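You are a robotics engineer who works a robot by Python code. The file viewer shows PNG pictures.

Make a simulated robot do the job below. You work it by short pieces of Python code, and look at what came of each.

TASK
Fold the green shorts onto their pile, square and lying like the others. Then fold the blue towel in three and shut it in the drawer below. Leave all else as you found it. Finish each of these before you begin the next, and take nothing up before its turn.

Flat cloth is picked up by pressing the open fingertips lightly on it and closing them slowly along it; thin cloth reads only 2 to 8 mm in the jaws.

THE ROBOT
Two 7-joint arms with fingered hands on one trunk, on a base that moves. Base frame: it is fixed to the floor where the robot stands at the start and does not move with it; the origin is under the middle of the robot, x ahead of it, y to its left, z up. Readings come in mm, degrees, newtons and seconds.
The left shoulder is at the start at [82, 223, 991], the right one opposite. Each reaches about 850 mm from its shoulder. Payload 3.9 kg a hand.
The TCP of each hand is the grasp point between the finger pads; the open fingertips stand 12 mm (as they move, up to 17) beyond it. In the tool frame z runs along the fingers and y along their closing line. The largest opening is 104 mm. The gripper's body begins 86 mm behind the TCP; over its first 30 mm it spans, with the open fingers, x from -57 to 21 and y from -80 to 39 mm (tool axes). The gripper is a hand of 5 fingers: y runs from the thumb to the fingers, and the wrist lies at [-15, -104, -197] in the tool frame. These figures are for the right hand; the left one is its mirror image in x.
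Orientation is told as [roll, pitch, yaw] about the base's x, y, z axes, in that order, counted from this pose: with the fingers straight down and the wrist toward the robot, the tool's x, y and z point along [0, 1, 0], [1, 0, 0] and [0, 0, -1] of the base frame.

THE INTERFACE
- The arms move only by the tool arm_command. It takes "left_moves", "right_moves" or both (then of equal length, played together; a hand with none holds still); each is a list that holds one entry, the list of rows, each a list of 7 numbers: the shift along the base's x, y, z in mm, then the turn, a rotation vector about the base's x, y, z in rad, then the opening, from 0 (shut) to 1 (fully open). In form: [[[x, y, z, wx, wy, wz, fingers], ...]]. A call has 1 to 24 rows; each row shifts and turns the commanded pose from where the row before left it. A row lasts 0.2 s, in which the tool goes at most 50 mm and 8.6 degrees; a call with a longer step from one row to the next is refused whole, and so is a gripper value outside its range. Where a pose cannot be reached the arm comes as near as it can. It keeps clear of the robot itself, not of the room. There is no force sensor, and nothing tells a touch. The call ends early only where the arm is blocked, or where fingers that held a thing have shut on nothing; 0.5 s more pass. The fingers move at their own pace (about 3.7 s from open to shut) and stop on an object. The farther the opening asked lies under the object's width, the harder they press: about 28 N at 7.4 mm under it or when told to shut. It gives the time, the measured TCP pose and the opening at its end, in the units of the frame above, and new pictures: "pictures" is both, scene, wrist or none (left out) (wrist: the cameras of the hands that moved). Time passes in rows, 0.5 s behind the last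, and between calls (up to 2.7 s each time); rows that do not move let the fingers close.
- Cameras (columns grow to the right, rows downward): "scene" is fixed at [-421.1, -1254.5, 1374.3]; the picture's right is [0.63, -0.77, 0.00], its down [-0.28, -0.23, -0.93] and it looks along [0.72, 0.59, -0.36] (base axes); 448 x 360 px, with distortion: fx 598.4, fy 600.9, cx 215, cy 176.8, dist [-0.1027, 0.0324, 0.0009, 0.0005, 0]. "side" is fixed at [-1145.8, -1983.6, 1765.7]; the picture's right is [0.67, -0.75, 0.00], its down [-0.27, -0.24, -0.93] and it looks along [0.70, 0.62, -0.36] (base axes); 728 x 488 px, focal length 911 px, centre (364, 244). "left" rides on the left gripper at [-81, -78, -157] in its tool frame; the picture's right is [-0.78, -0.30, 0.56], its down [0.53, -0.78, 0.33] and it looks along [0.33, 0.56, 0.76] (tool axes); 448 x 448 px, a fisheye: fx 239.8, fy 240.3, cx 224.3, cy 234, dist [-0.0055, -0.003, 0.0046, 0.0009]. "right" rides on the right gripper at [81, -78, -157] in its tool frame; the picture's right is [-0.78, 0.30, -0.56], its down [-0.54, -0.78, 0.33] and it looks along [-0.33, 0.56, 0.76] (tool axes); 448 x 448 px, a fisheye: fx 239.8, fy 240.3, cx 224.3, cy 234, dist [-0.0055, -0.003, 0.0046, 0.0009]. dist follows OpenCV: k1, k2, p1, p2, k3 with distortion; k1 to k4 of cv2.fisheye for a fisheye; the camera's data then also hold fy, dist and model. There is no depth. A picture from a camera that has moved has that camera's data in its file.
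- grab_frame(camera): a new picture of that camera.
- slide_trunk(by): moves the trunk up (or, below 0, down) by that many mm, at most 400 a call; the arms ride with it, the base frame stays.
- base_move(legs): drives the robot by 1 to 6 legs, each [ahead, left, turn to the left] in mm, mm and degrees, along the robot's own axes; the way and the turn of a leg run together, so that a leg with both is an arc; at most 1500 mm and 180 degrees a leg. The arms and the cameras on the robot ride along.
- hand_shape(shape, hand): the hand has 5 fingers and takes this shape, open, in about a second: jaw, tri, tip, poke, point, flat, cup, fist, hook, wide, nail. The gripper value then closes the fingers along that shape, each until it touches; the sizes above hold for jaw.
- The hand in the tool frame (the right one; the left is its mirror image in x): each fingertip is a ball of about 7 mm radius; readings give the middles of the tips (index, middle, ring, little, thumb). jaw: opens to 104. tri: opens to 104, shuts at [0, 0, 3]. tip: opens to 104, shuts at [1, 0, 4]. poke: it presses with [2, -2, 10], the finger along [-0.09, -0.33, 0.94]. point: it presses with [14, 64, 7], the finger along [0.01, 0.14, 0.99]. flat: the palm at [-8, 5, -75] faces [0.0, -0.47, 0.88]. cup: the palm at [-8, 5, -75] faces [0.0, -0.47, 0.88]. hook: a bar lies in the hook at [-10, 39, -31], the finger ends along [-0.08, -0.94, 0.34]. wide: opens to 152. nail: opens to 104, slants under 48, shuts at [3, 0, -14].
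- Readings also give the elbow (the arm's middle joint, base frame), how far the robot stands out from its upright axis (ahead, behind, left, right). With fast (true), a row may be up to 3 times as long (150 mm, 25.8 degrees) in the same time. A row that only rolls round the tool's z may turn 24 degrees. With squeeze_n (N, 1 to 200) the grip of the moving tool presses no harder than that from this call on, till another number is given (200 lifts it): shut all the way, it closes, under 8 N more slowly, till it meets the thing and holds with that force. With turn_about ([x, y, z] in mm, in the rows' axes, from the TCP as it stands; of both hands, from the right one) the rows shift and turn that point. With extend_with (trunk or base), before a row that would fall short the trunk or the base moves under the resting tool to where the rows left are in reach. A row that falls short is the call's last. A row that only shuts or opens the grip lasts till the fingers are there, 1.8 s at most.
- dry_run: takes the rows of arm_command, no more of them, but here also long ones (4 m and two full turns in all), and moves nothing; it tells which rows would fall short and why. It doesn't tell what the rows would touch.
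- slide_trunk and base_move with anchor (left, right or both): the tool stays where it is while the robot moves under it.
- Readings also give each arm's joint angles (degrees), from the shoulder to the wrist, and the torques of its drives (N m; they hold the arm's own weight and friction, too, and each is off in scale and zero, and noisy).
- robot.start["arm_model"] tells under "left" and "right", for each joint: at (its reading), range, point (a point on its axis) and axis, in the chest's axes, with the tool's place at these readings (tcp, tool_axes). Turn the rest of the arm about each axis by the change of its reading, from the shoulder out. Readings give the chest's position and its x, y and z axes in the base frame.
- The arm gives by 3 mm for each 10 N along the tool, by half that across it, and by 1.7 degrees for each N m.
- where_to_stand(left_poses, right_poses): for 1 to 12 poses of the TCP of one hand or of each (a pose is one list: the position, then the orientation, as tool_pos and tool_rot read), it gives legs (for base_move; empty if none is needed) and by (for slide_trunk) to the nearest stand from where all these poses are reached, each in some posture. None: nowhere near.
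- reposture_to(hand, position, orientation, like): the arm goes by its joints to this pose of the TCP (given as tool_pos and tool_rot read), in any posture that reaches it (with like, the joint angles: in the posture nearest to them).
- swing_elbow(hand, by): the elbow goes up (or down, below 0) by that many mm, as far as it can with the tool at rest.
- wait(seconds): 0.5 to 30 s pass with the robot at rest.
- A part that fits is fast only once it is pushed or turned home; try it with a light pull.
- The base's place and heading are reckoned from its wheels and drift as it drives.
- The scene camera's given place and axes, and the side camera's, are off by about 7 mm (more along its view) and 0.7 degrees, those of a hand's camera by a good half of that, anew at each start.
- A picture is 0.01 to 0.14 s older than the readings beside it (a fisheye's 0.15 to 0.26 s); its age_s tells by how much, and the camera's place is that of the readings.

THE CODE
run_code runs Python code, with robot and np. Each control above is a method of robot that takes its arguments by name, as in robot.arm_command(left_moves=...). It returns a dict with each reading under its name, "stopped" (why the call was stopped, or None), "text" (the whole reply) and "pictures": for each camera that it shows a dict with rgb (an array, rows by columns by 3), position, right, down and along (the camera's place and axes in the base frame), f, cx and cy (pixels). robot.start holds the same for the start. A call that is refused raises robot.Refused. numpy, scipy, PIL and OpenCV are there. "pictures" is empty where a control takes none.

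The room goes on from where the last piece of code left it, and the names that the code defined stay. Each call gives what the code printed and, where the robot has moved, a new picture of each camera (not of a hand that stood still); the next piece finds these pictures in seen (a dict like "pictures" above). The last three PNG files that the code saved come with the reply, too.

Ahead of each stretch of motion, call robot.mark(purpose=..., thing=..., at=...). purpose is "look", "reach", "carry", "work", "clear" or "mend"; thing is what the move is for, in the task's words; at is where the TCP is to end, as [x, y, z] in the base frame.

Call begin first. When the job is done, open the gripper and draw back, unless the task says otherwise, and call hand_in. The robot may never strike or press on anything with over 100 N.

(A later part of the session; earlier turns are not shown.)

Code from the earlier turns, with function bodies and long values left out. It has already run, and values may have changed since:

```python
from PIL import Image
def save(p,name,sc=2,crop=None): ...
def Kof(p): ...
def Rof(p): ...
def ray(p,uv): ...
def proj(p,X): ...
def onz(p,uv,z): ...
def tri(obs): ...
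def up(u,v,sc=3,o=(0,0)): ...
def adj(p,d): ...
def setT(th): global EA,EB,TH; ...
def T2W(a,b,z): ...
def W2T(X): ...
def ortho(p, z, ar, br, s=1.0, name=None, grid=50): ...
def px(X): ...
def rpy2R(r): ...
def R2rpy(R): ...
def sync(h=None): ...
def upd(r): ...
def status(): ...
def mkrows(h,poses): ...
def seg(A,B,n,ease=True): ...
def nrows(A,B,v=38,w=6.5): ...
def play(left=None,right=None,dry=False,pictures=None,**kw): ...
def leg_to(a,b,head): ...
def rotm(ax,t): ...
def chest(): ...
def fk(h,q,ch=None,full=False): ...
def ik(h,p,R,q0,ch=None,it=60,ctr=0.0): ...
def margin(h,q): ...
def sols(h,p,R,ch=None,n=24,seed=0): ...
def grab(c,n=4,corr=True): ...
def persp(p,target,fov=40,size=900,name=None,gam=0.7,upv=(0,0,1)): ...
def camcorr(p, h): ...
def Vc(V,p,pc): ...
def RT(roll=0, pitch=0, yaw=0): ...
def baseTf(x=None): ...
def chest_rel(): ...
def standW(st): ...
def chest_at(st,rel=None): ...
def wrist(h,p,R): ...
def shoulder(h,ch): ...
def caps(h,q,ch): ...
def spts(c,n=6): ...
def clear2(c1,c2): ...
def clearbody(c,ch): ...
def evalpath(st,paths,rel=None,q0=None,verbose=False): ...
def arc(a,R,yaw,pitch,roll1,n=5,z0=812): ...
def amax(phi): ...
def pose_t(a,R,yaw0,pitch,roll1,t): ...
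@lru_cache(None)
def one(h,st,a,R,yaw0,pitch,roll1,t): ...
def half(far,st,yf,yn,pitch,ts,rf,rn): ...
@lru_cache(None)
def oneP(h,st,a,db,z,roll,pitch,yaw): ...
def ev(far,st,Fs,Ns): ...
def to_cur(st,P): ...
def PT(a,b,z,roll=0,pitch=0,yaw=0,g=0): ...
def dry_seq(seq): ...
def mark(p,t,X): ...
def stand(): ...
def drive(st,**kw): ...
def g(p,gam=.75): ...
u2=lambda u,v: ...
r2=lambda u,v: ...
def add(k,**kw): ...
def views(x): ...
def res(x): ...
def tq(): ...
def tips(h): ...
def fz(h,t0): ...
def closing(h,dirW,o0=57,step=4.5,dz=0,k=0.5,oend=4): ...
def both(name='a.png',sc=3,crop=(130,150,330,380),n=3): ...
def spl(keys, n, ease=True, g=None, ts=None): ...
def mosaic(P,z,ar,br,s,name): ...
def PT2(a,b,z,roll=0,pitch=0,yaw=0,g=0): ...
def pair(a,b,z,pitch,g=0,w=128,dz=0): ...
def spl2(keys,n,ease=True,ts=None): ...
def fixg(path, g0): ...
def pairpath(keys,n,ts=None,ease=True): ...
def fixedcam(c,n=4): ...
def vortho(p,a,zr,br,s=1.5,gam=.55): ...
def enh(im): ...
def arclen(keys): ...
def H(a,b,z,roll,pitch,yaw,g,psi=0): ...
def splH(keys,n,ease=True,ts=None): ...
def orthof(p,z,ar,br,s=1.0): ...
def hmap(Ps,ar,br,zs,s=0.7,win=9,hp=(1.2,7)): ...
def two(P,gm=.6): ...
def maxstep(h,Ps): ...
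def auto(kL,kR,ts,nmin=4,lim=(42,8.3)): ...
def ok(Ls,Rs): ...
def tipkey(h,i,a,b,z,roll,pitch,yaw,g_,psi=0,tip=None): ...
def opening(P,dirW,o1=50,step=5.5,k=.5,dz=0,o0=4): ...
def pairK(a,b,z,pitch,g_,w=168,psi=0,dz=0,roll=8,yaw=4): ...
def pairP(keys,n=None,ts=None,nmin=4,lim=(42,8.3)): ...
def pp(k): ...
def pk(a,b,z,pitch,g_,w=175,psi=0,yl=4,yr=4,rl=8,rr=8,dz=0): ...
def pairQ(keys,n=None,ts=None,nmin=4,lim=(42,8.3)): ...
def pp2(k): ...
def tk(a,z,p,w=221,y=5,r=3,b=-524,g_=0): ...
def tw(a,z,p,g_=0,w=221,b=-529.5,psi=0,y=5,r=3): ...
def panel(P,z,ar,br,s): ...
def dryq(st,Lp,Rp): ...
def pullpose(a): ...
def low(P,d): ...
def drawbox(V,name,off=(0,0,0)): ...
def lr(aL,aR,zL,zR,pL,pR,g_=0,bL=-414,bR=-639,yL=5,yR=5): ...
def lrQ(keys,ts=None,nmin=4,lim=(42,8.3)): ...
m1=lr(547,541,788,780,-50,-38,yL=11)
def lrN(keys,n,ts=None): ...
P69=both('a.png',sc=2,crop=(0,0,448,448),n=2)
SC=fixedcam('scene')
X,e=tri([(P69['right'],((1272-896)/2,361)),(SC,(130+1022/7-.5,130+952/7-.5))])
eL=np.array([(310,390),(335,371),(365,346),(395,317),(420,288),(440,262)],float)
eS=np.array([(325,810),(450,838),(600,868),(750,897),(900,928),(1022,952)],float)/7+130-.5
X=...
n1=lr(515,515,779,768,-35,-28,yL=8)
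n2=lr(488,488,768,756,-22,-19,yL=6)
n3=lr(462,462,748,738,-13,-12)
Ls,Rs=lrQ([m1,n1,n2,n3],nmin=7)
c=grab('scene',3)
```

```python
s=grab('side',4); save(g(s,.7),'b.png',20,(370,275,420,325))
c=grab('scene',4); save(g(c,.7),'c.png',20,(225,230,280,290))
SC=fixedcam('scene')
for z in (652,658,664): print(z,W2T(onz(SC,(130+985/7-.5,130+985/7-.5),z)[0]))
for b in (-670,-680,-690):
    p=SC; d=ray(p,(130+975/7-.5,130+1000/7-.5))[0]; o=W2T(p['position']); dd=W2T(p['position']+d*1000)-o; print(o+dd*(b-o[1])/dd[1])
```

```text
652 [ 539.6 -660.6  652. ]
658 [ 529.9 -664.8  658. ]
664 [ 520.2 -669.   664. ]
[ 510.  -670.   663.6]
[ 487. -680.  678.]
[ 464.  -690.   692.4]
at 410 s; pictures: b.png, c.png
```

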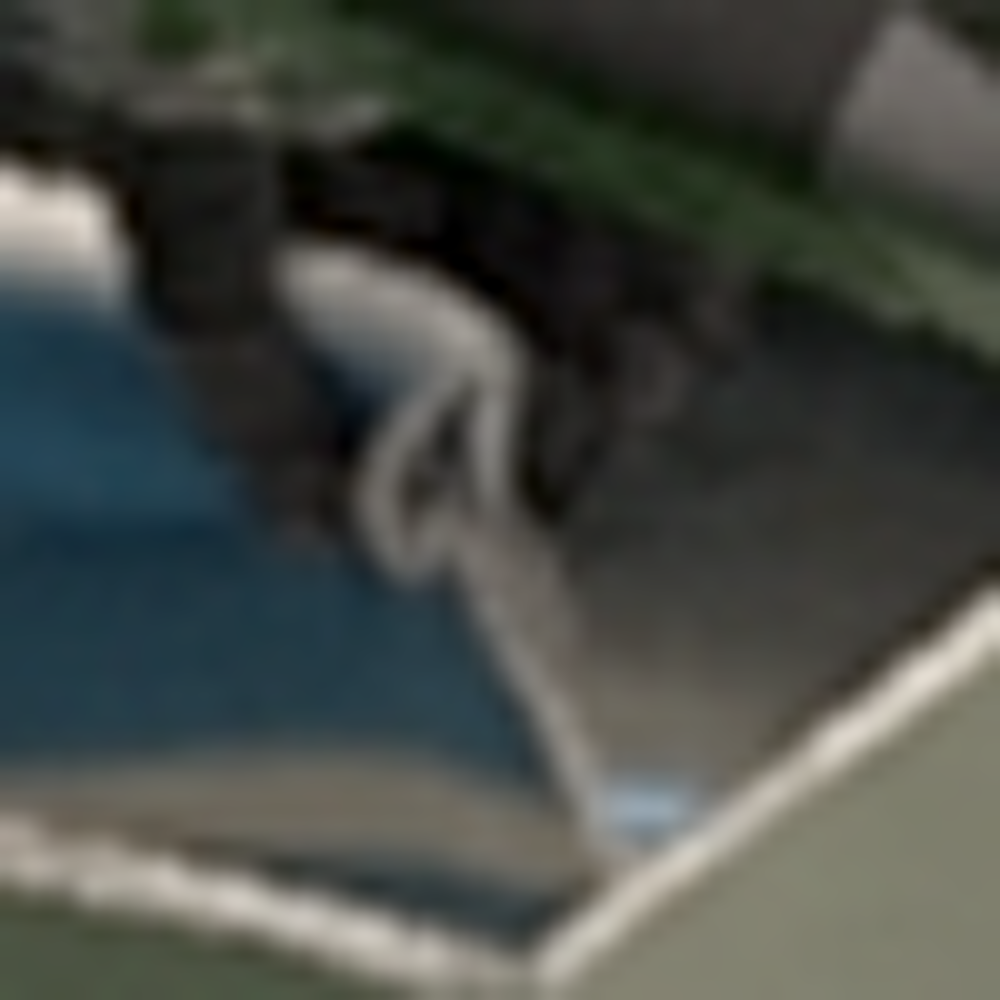

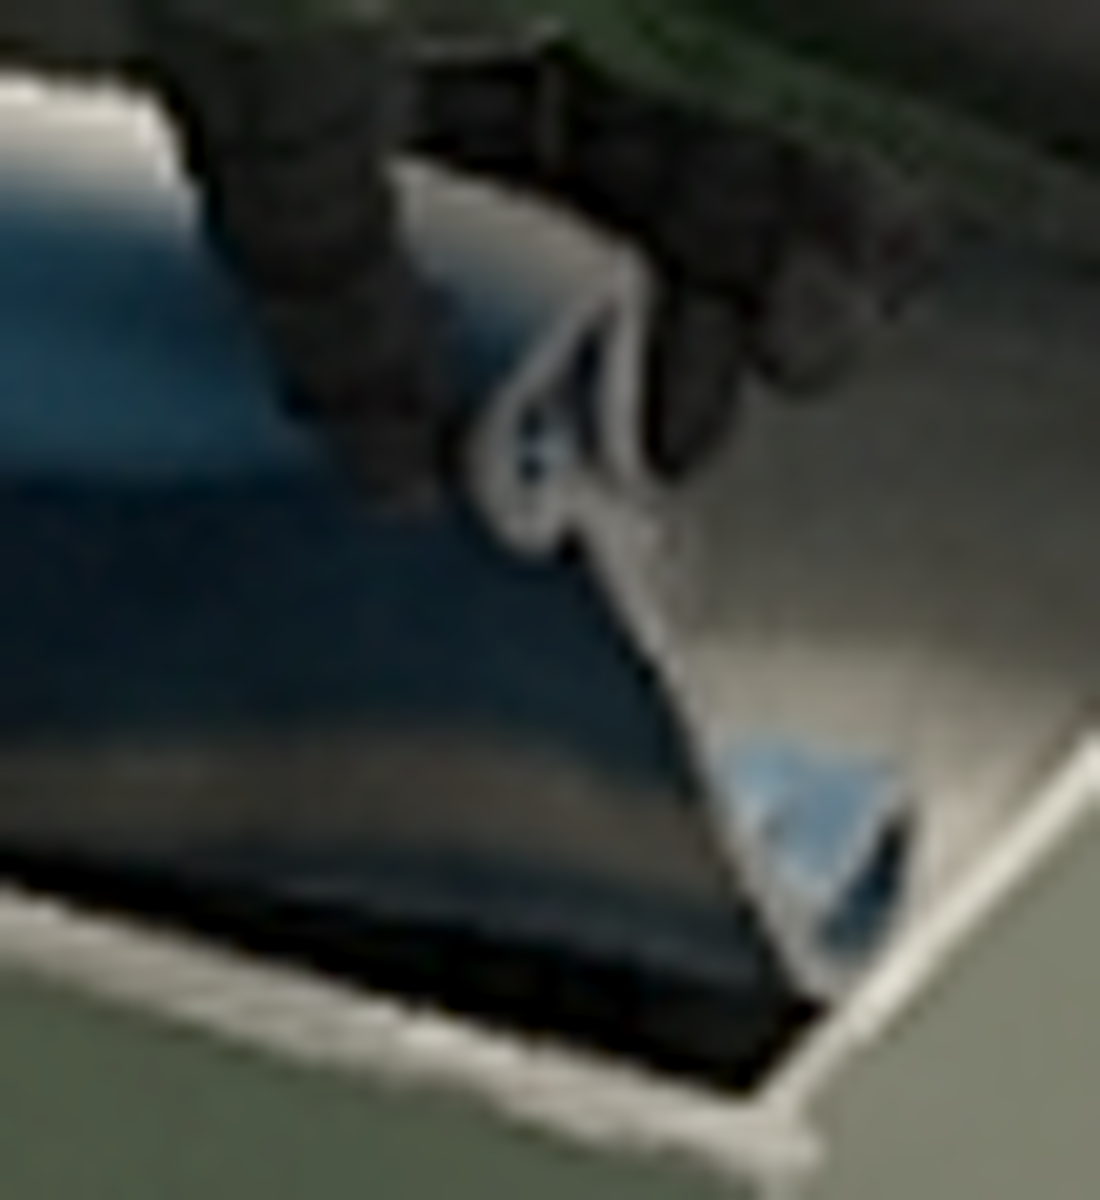

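```python
n4=lr(440,440,716,711,-7,-7); n5=lr(421,421,673,673,0,0)
Ls,Rs=lrQ([n3,n4,n5],nmin=6); print(len(Ls))
assert ok(Ls,Rs)
r=play(Ls,Rs); status()
P71=both('a.png',sc=2,crop=(0,0,448,448),n=2)
c=grab('scene',3); save(g(c,.7),'c.png',7,(130,150,330,320))
```

```text
6
left T [ 420.2 -414.5  674.5] cmdT [ 421. -414.  673.] rot [-3.3, -0.5, 5.0] open 0.0 q [25.7, 43.7, -70.9, 126.0, -1.6, -74.4, 74.5] elb [221.4 -91.8 888. ]
right T [ 420.7 -637.   674.6] cmdT [ 421. -639.  673.] rot [3.3, -0.6, 15.2] open 7.1 q [31.9, 44.2, -78.1, 125.8, -1.1, -74.9, 79.5] elb [ 242.2 -964.7  900. ]
base T [  90.1 -530.9] 10.0 chest [  85.7 -527.5 1121.9] trunk [-237.0, 154.0] t 411.4 stopped None
at 411 s; pictures: scene, right, left, side, a.png, c.png
```

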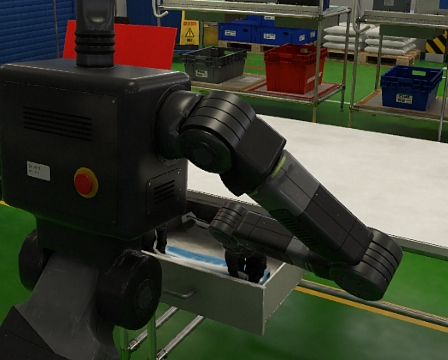

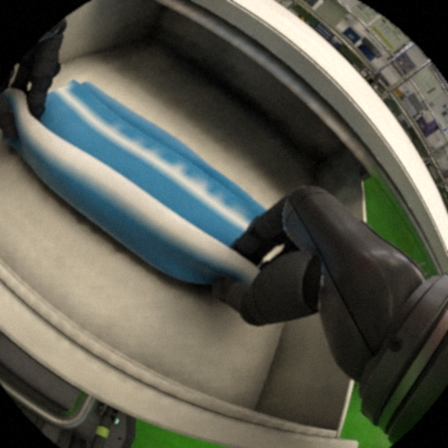

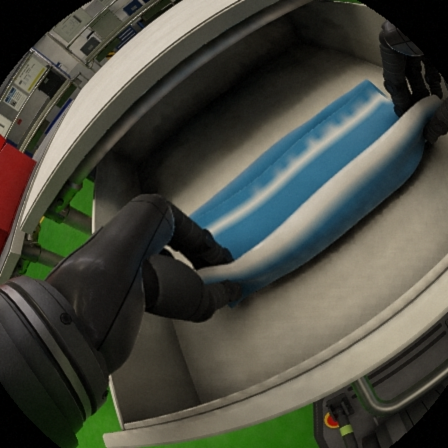

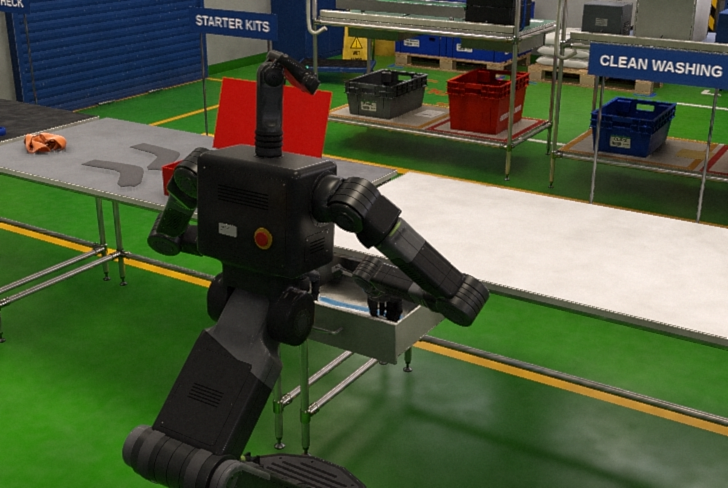

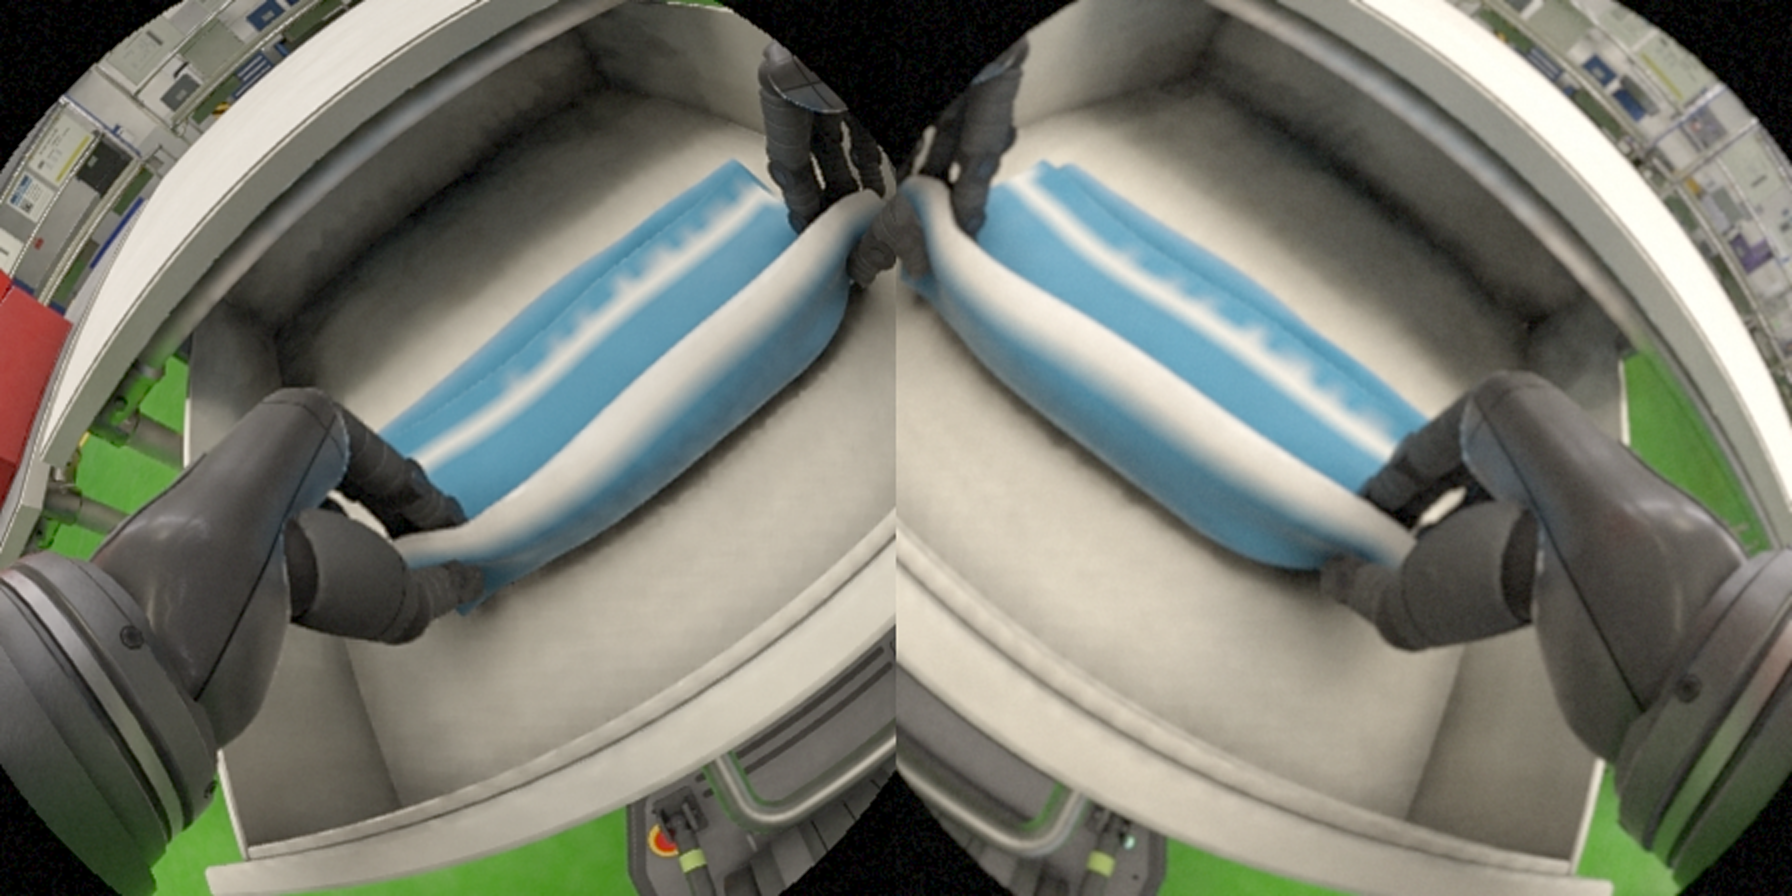

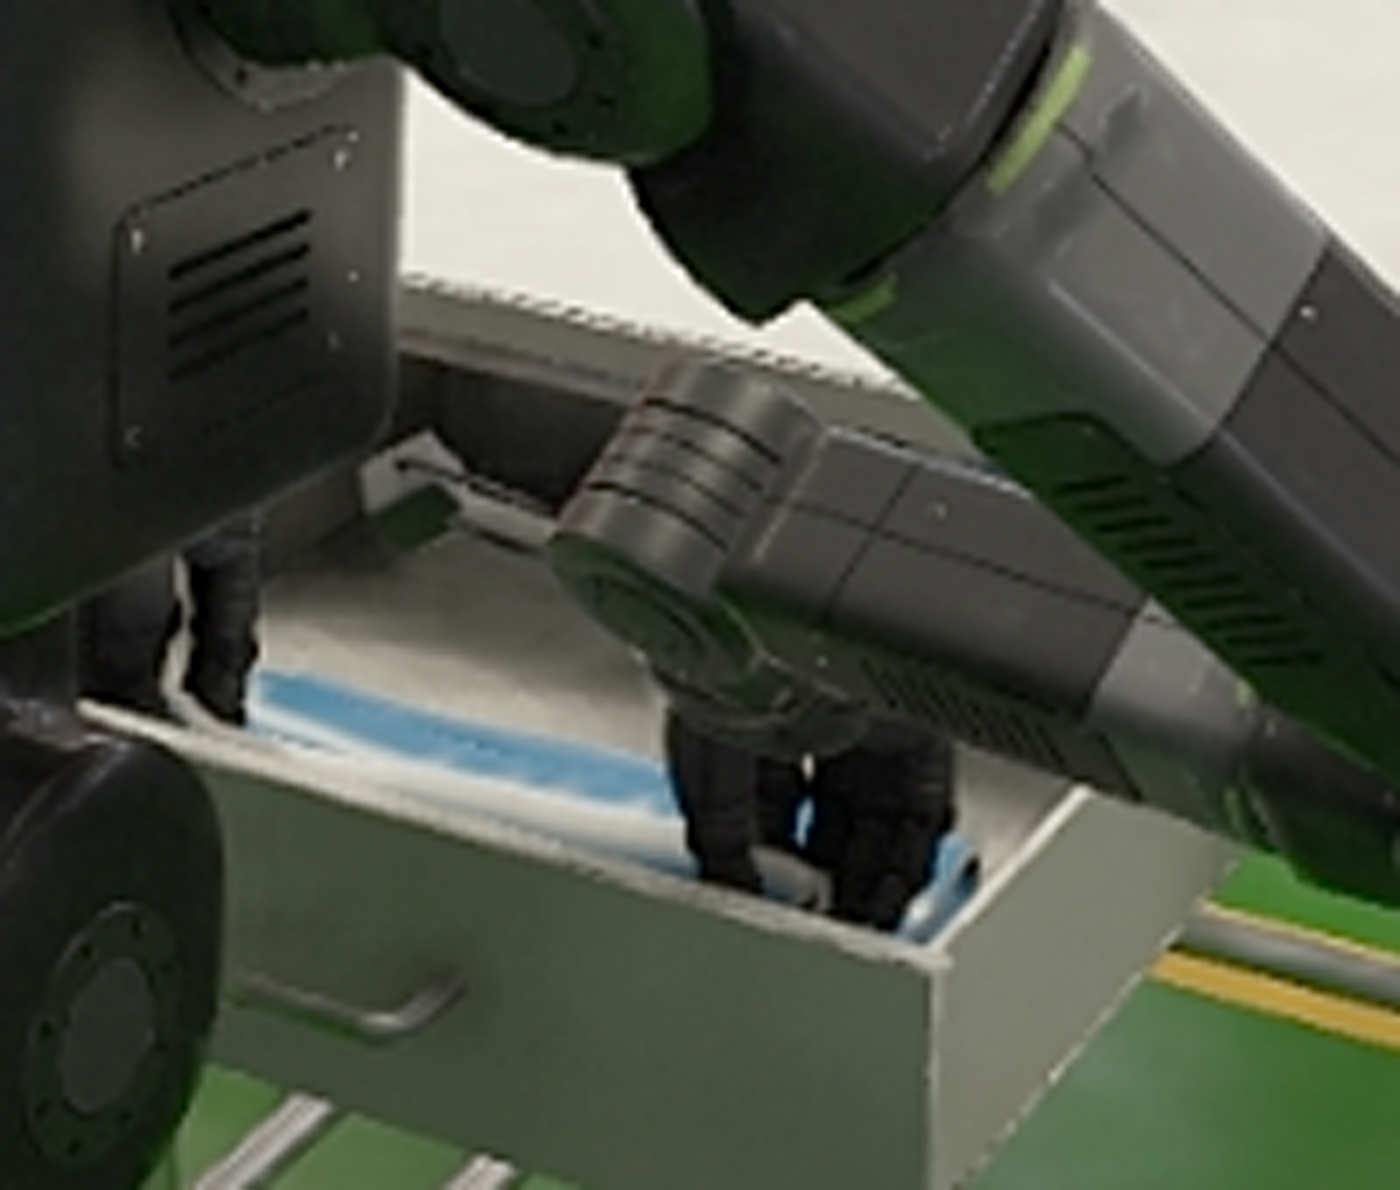

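```python
im=mosaic(P71,660,(310,620),(-750,-310),2.5,'a.png')
print(tips('left'),tips('right'))
```

```text
[[ 429.  -422.9  669.3]
 [ 430.8 -404.7  670.9]
 [ 423.6 -387.2  672.1]
 [ 426.4 -372.8  684.1]
 [ 410.1 -415.4  671.6]] [[ 433.2 -634.9  670.9]
 [ 433.8 -648.2  671.1]
 [ 430.1 -664.4  672.8]
 [ 433.3 -679.4  684.5]
 [ 413.4 -637.9  672.6]]
at 411 s; pictures: none, as the robot has not moved
```

```python
a_=ortho(P71['left'],660,(310,620),(-750,-310),2); b_=ortho(P71['right'],660,(310,620),(-750,-310),2)
Image.fromarray(np.concatenate([a_,b_],1)).save('m.png')
```

```text
at 411 s; pictures: m.png
```

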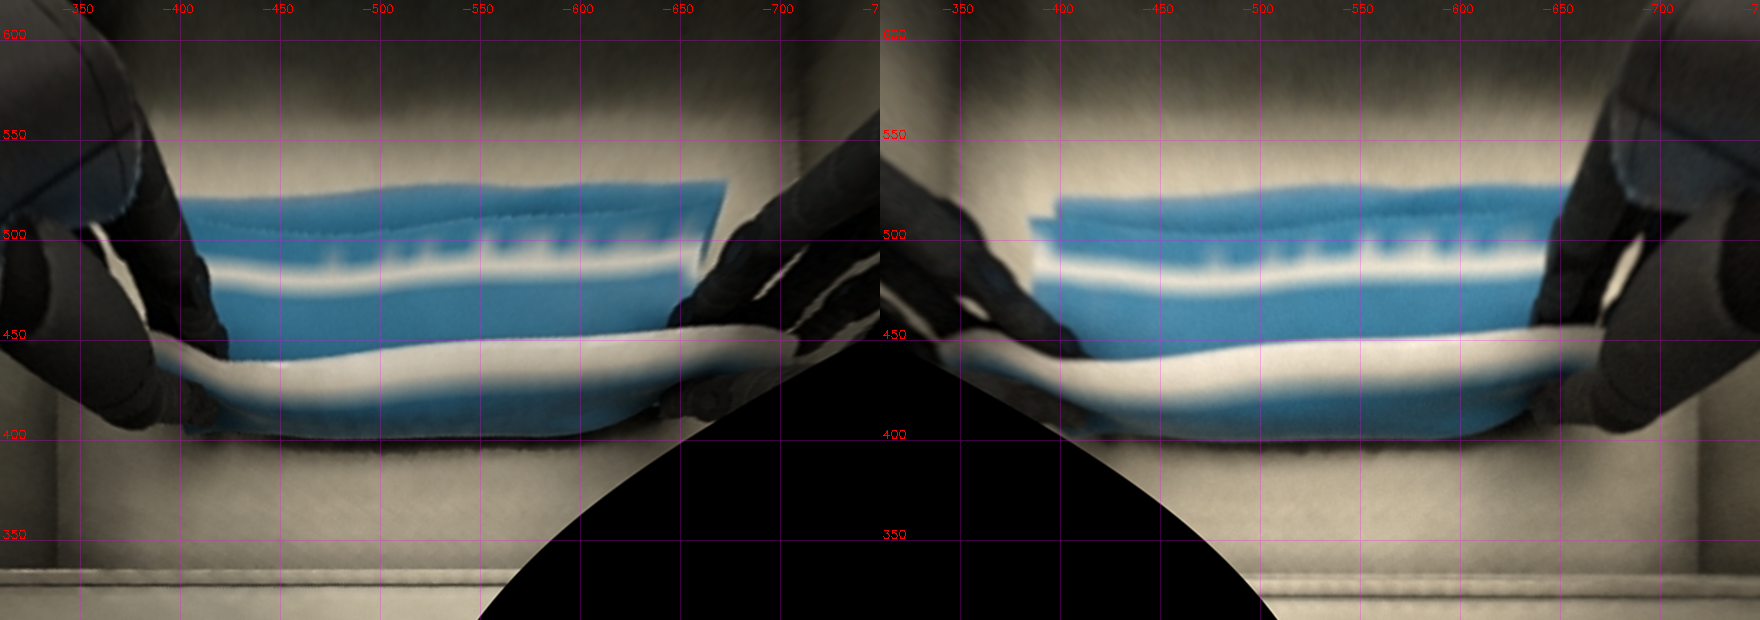

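```python
def relpose(o,p,atip=431,ztip=670.5):
    y=7+o/2; zt=4+ (3 if o>20 else 0)
    c_,s_=np.cos(np.radians(p)),np.sin(np.radians(p))
    a=atip-y*c_+zt*s_; z=ztip+y*s_+zt*c_
    return lr(a,a,z,z,p,p,g_=o/103.7)
rows=[]
for i,o in enumerate([14.5,20,25.5,31,36.5,42,47.5,53,58,60]):
    k=relpose(o,1.5*(i+1)-1,atip=431-0.6*i); rows.append(k)
Ls=[H(*k[0]) for k in rows]; Rs=[H(*k[1]) for k in rows]
for P in Ls[::3]:
    p,R,g_=P; o=g_*103.7
    pts=[W2T(p+R@np.array(v)) for v in ([0,-80,-86],[0,-64,-60],[0,-8-o/2,5],[0,7+o/2,6])]
    print(W2T(p),'body',pts[0][[0,2]],'thb',pts[1][[0,2]],'thumbtip',pts[2][[0,2]],'tip',pts[3][[0,2]])
assert ok(Ls,Rs)
mark('clear','blue towel',Rs[-1][0])
r=play(Ls,Rs); status()
P72=both('a.png',sc=2,crop=(0,0,448,448),n=2)
a_=ortho(P72['left'],660,(310,620),(-750,-310),2); b_=ortho(P72['right'],660,(310,620),(-750,-310),2)
Image.fromarray(np.concatenate([a_,b_],1)).save('m.png')
```

```text
[ 416.8 -414.   674.6] body [337.8 760.8] thb [353.6 734.8] thumbtip [401.5 669.7] tip [430.9 668.6]
[ 407.4 -414.   679.4] body [335.5 771.6] thb [349.1 744.4] thumbtip [383.6 676.4] tip [429.2 671.6]
[ 398.2 -414.   682.5] body [333.7 780. ] thb [345.2 751.8] thumbtip [366.2 682.6] tip [427.5 671.7]
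[ 391.4 -414.   686.2] body [334.8 788.5] thb [344.  759.5] thumbtip [353.4 690.4] tip [425.7 671.7]
left T [ 391.7 -413.5  686.3] cmdT [ 391.4 -414.   686.2] rot [-4.1, 13.6, 4.8] open 58.7 q [29.5, 43.2, -67.6, 127.9, 18.1, -82.5, 69.9] elb [237.3 -93.6 893. ]
right T [ 391.5 -637.9  686.6] cmdT [ 391.4 -639.   686.2] rot [4.4, 13.6, 15.4] open 58.9 q [36.5, 44.3, -75.5, 127.8, 19.6, -80.7, 75.4] elb [ 260.2 -965.9  910. ]
base T [  90.1 -530.9] 10.0 chest [  86.3 -527.6 1121.8] trunk [-237.0, 154.0] t 414.5 stopped None
at 415 s; pictures: scene, right, left, side, a.png, m.png
```

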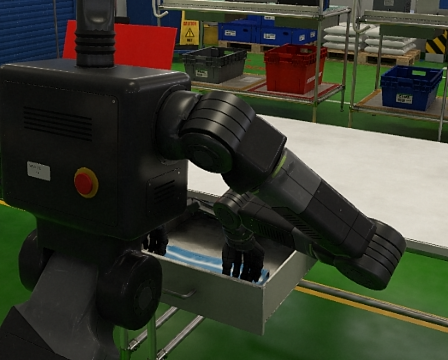

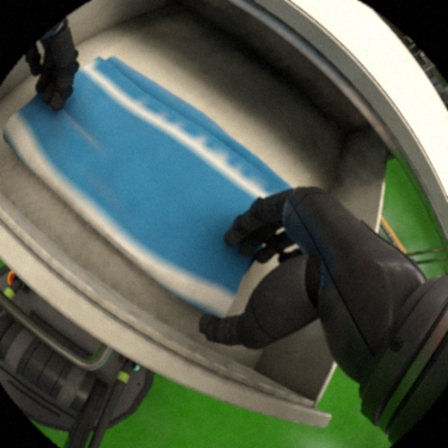

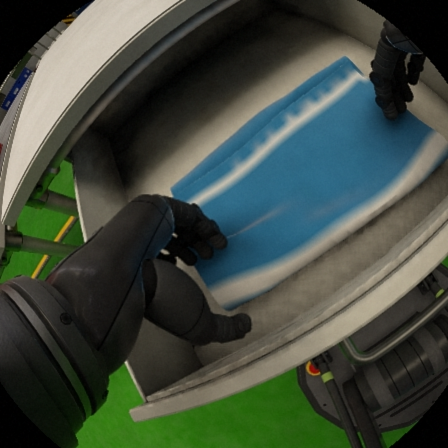

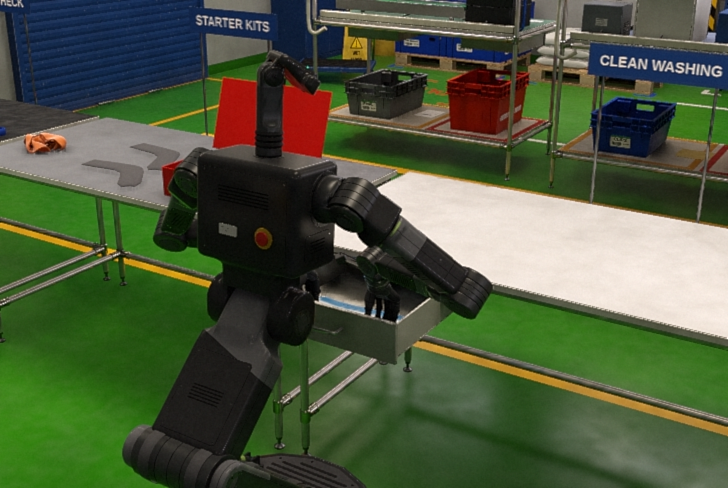

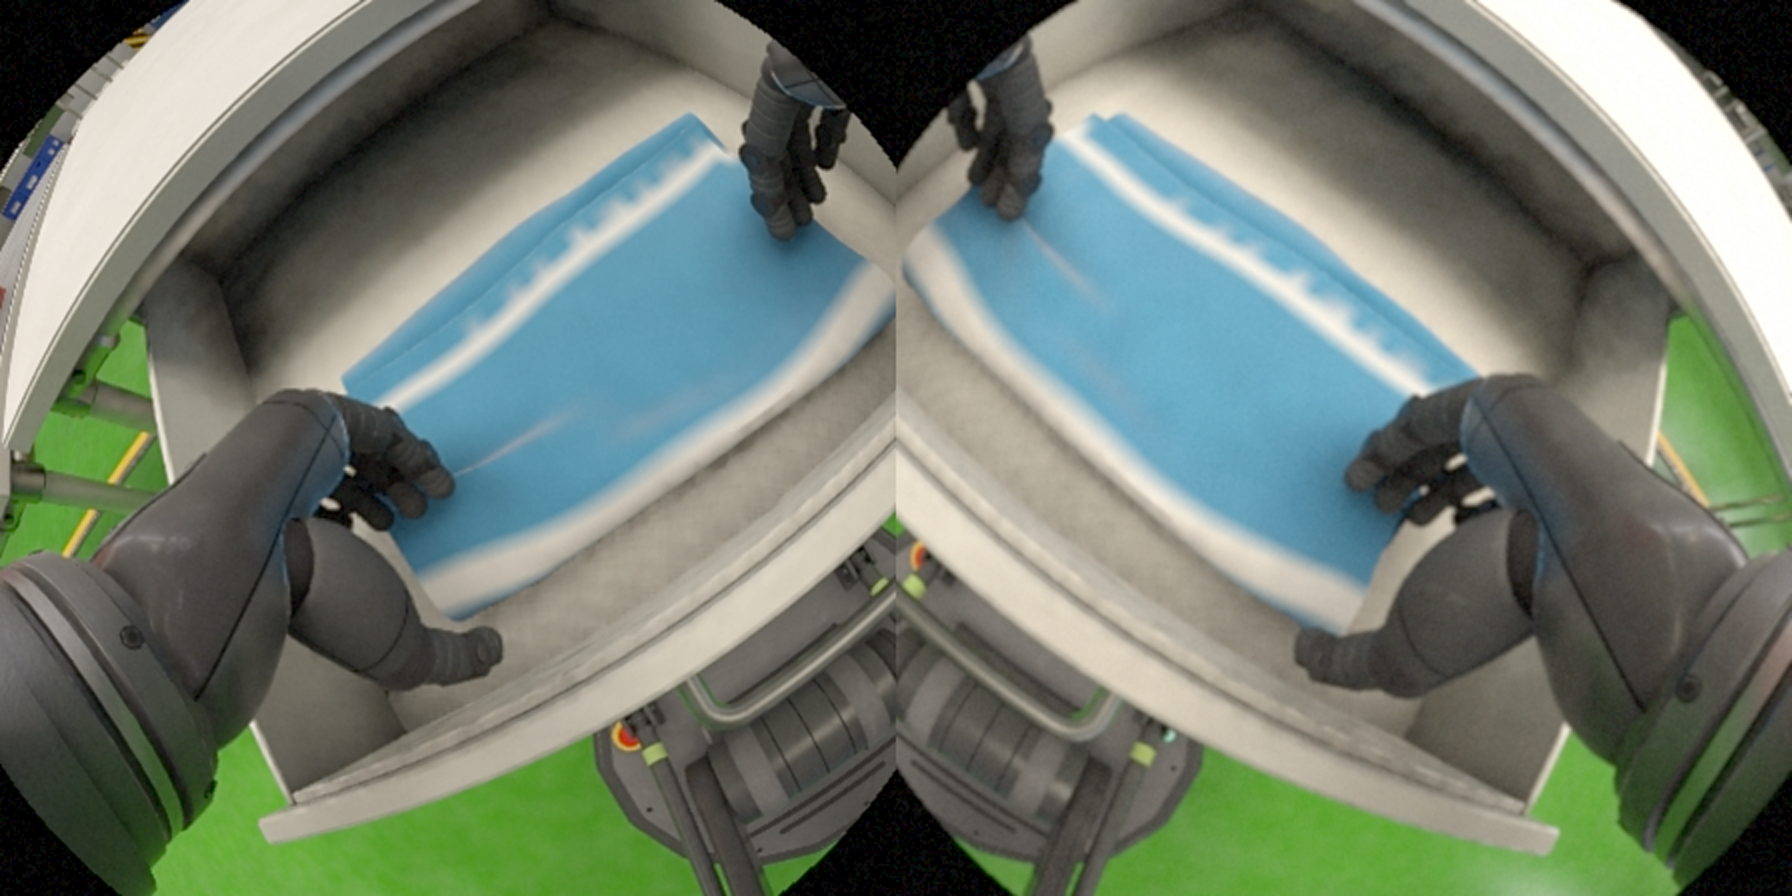

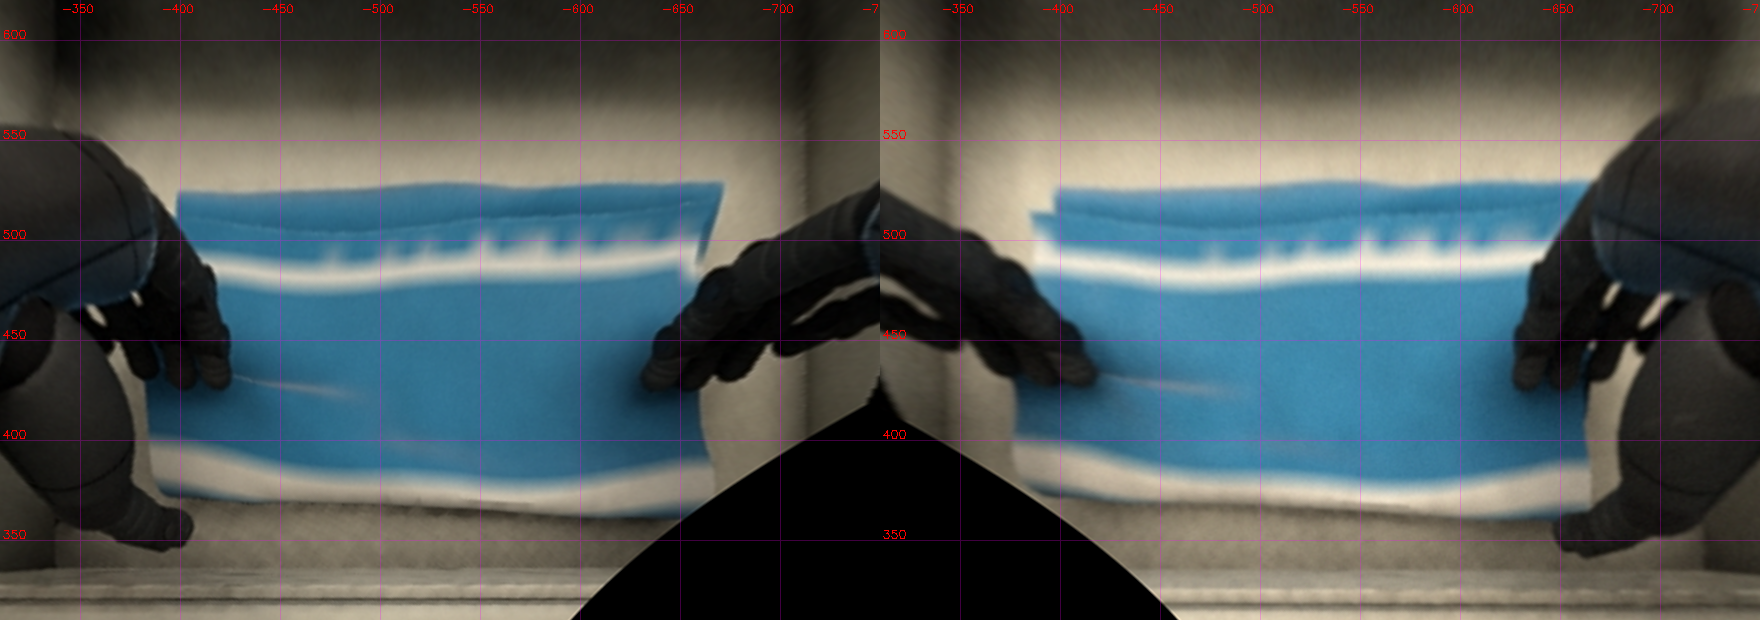

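```python
cur=rows[-1]; g6=60/103.7
up1=lr(399,399,722,722,11,11,g_=g6); up2=lr(430,420,805,800,0,-3,g_=g6,bL=-400,bR=-645)
Lu,Ru=lrQ([cur,up1,up2],nmin=5); print(len(Lu),ok(Lu,Ru))
for st in [(-110,-431,0),(-130,-431,0),(-110,-531,0),(-150,-531,0),(-90,-400,0)]:
    da,db=st[0]-90.1,st[1]+530.9
    R_=[H(420+da,-645+db,800,3,-3,5,g6)]+splH([(420+da,-645+db,800,3,-3,5,g6,0),(235,-525,730,3,-28,2,.25,0),(245,-519,673,0,-45,0,0,0)],8)+[H(a,-519,673,0,-45,0,0) for a in (280,330,380,430,480,530)]
    L_=[H(430+da,-400+db,805,-3,0,-5,g6)]*len(R_)
    print(st,dryq(st,L_,R_)[:600])
```

```text
5 True
(-110, -431, 0) every row is in reach
(-130, -431, 0) every row is in reach
(-110, -531, 0) every row is in reach
(-150, -531, 0) every row is in reach
(-90, -400, 0) every row is in reach
at 415 s; pictures: scene, side
```

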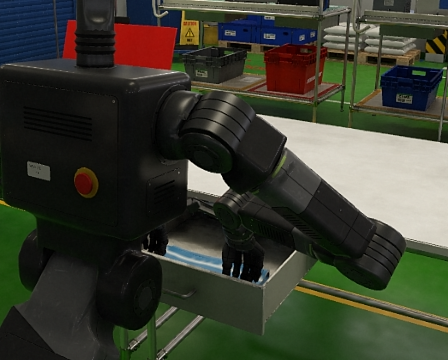

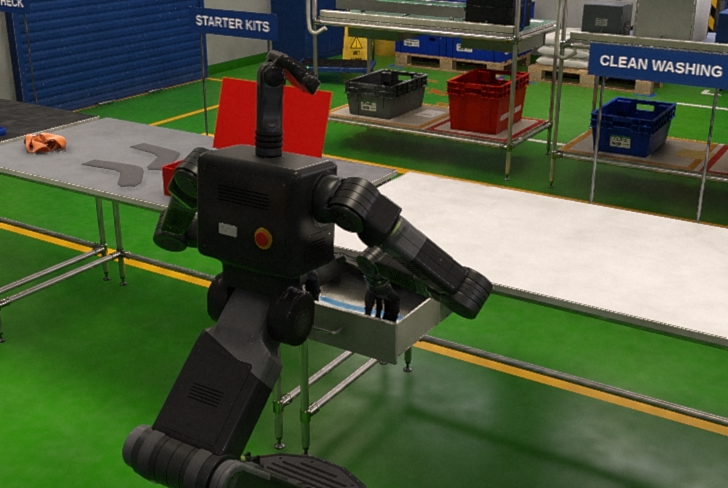

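```python
mark('clear','blue towel',Ru[-1][0])
r=play(Lu,Ru); status()
P73=both('a.png',sc=2,crop=(0,0,448,448),n=4)
a_=ortho(P73['left'],660,(310,620),(-750,-310),2); b_=ortho(P73['right'],660,(310,620),(-750,-310),2)
Image.fromarray(np.concatenate([a_,b_],1)).save('m.png')
c=grab('scene',3); save(g(c,.7),'c.png',7,(130,170,330,340))
```

```text
left T [ 430.7 -399.1  805. ] cmdT [ 430. -400.  805.] rot [-2.9, -0.3, 5.1] open 58.7 q [38.2, 46.6, -61.7, 142.6, 18.3, -92.9, 70.5] elb [264.5 -78.1 925. ]
right T [ 421.4 -643.9  800. ] cmdT [ 420. -645.  800.] rot [2.8, -3.2, 15.2] open 58.9 q [43.2, 46.5, -72.6, 144.0, 11.9, -92.8, 77.3] elb [ 278.9 -975.2  934. ]
base T [  90.1 -530.9] 10.0 chest [  86.6 -527.6 1121.6] trunk [-237.0, 154.0] t 416.9 stopped None
at 417 s; pictures: scene, right, left, side, a.png, m.png, c.png
```

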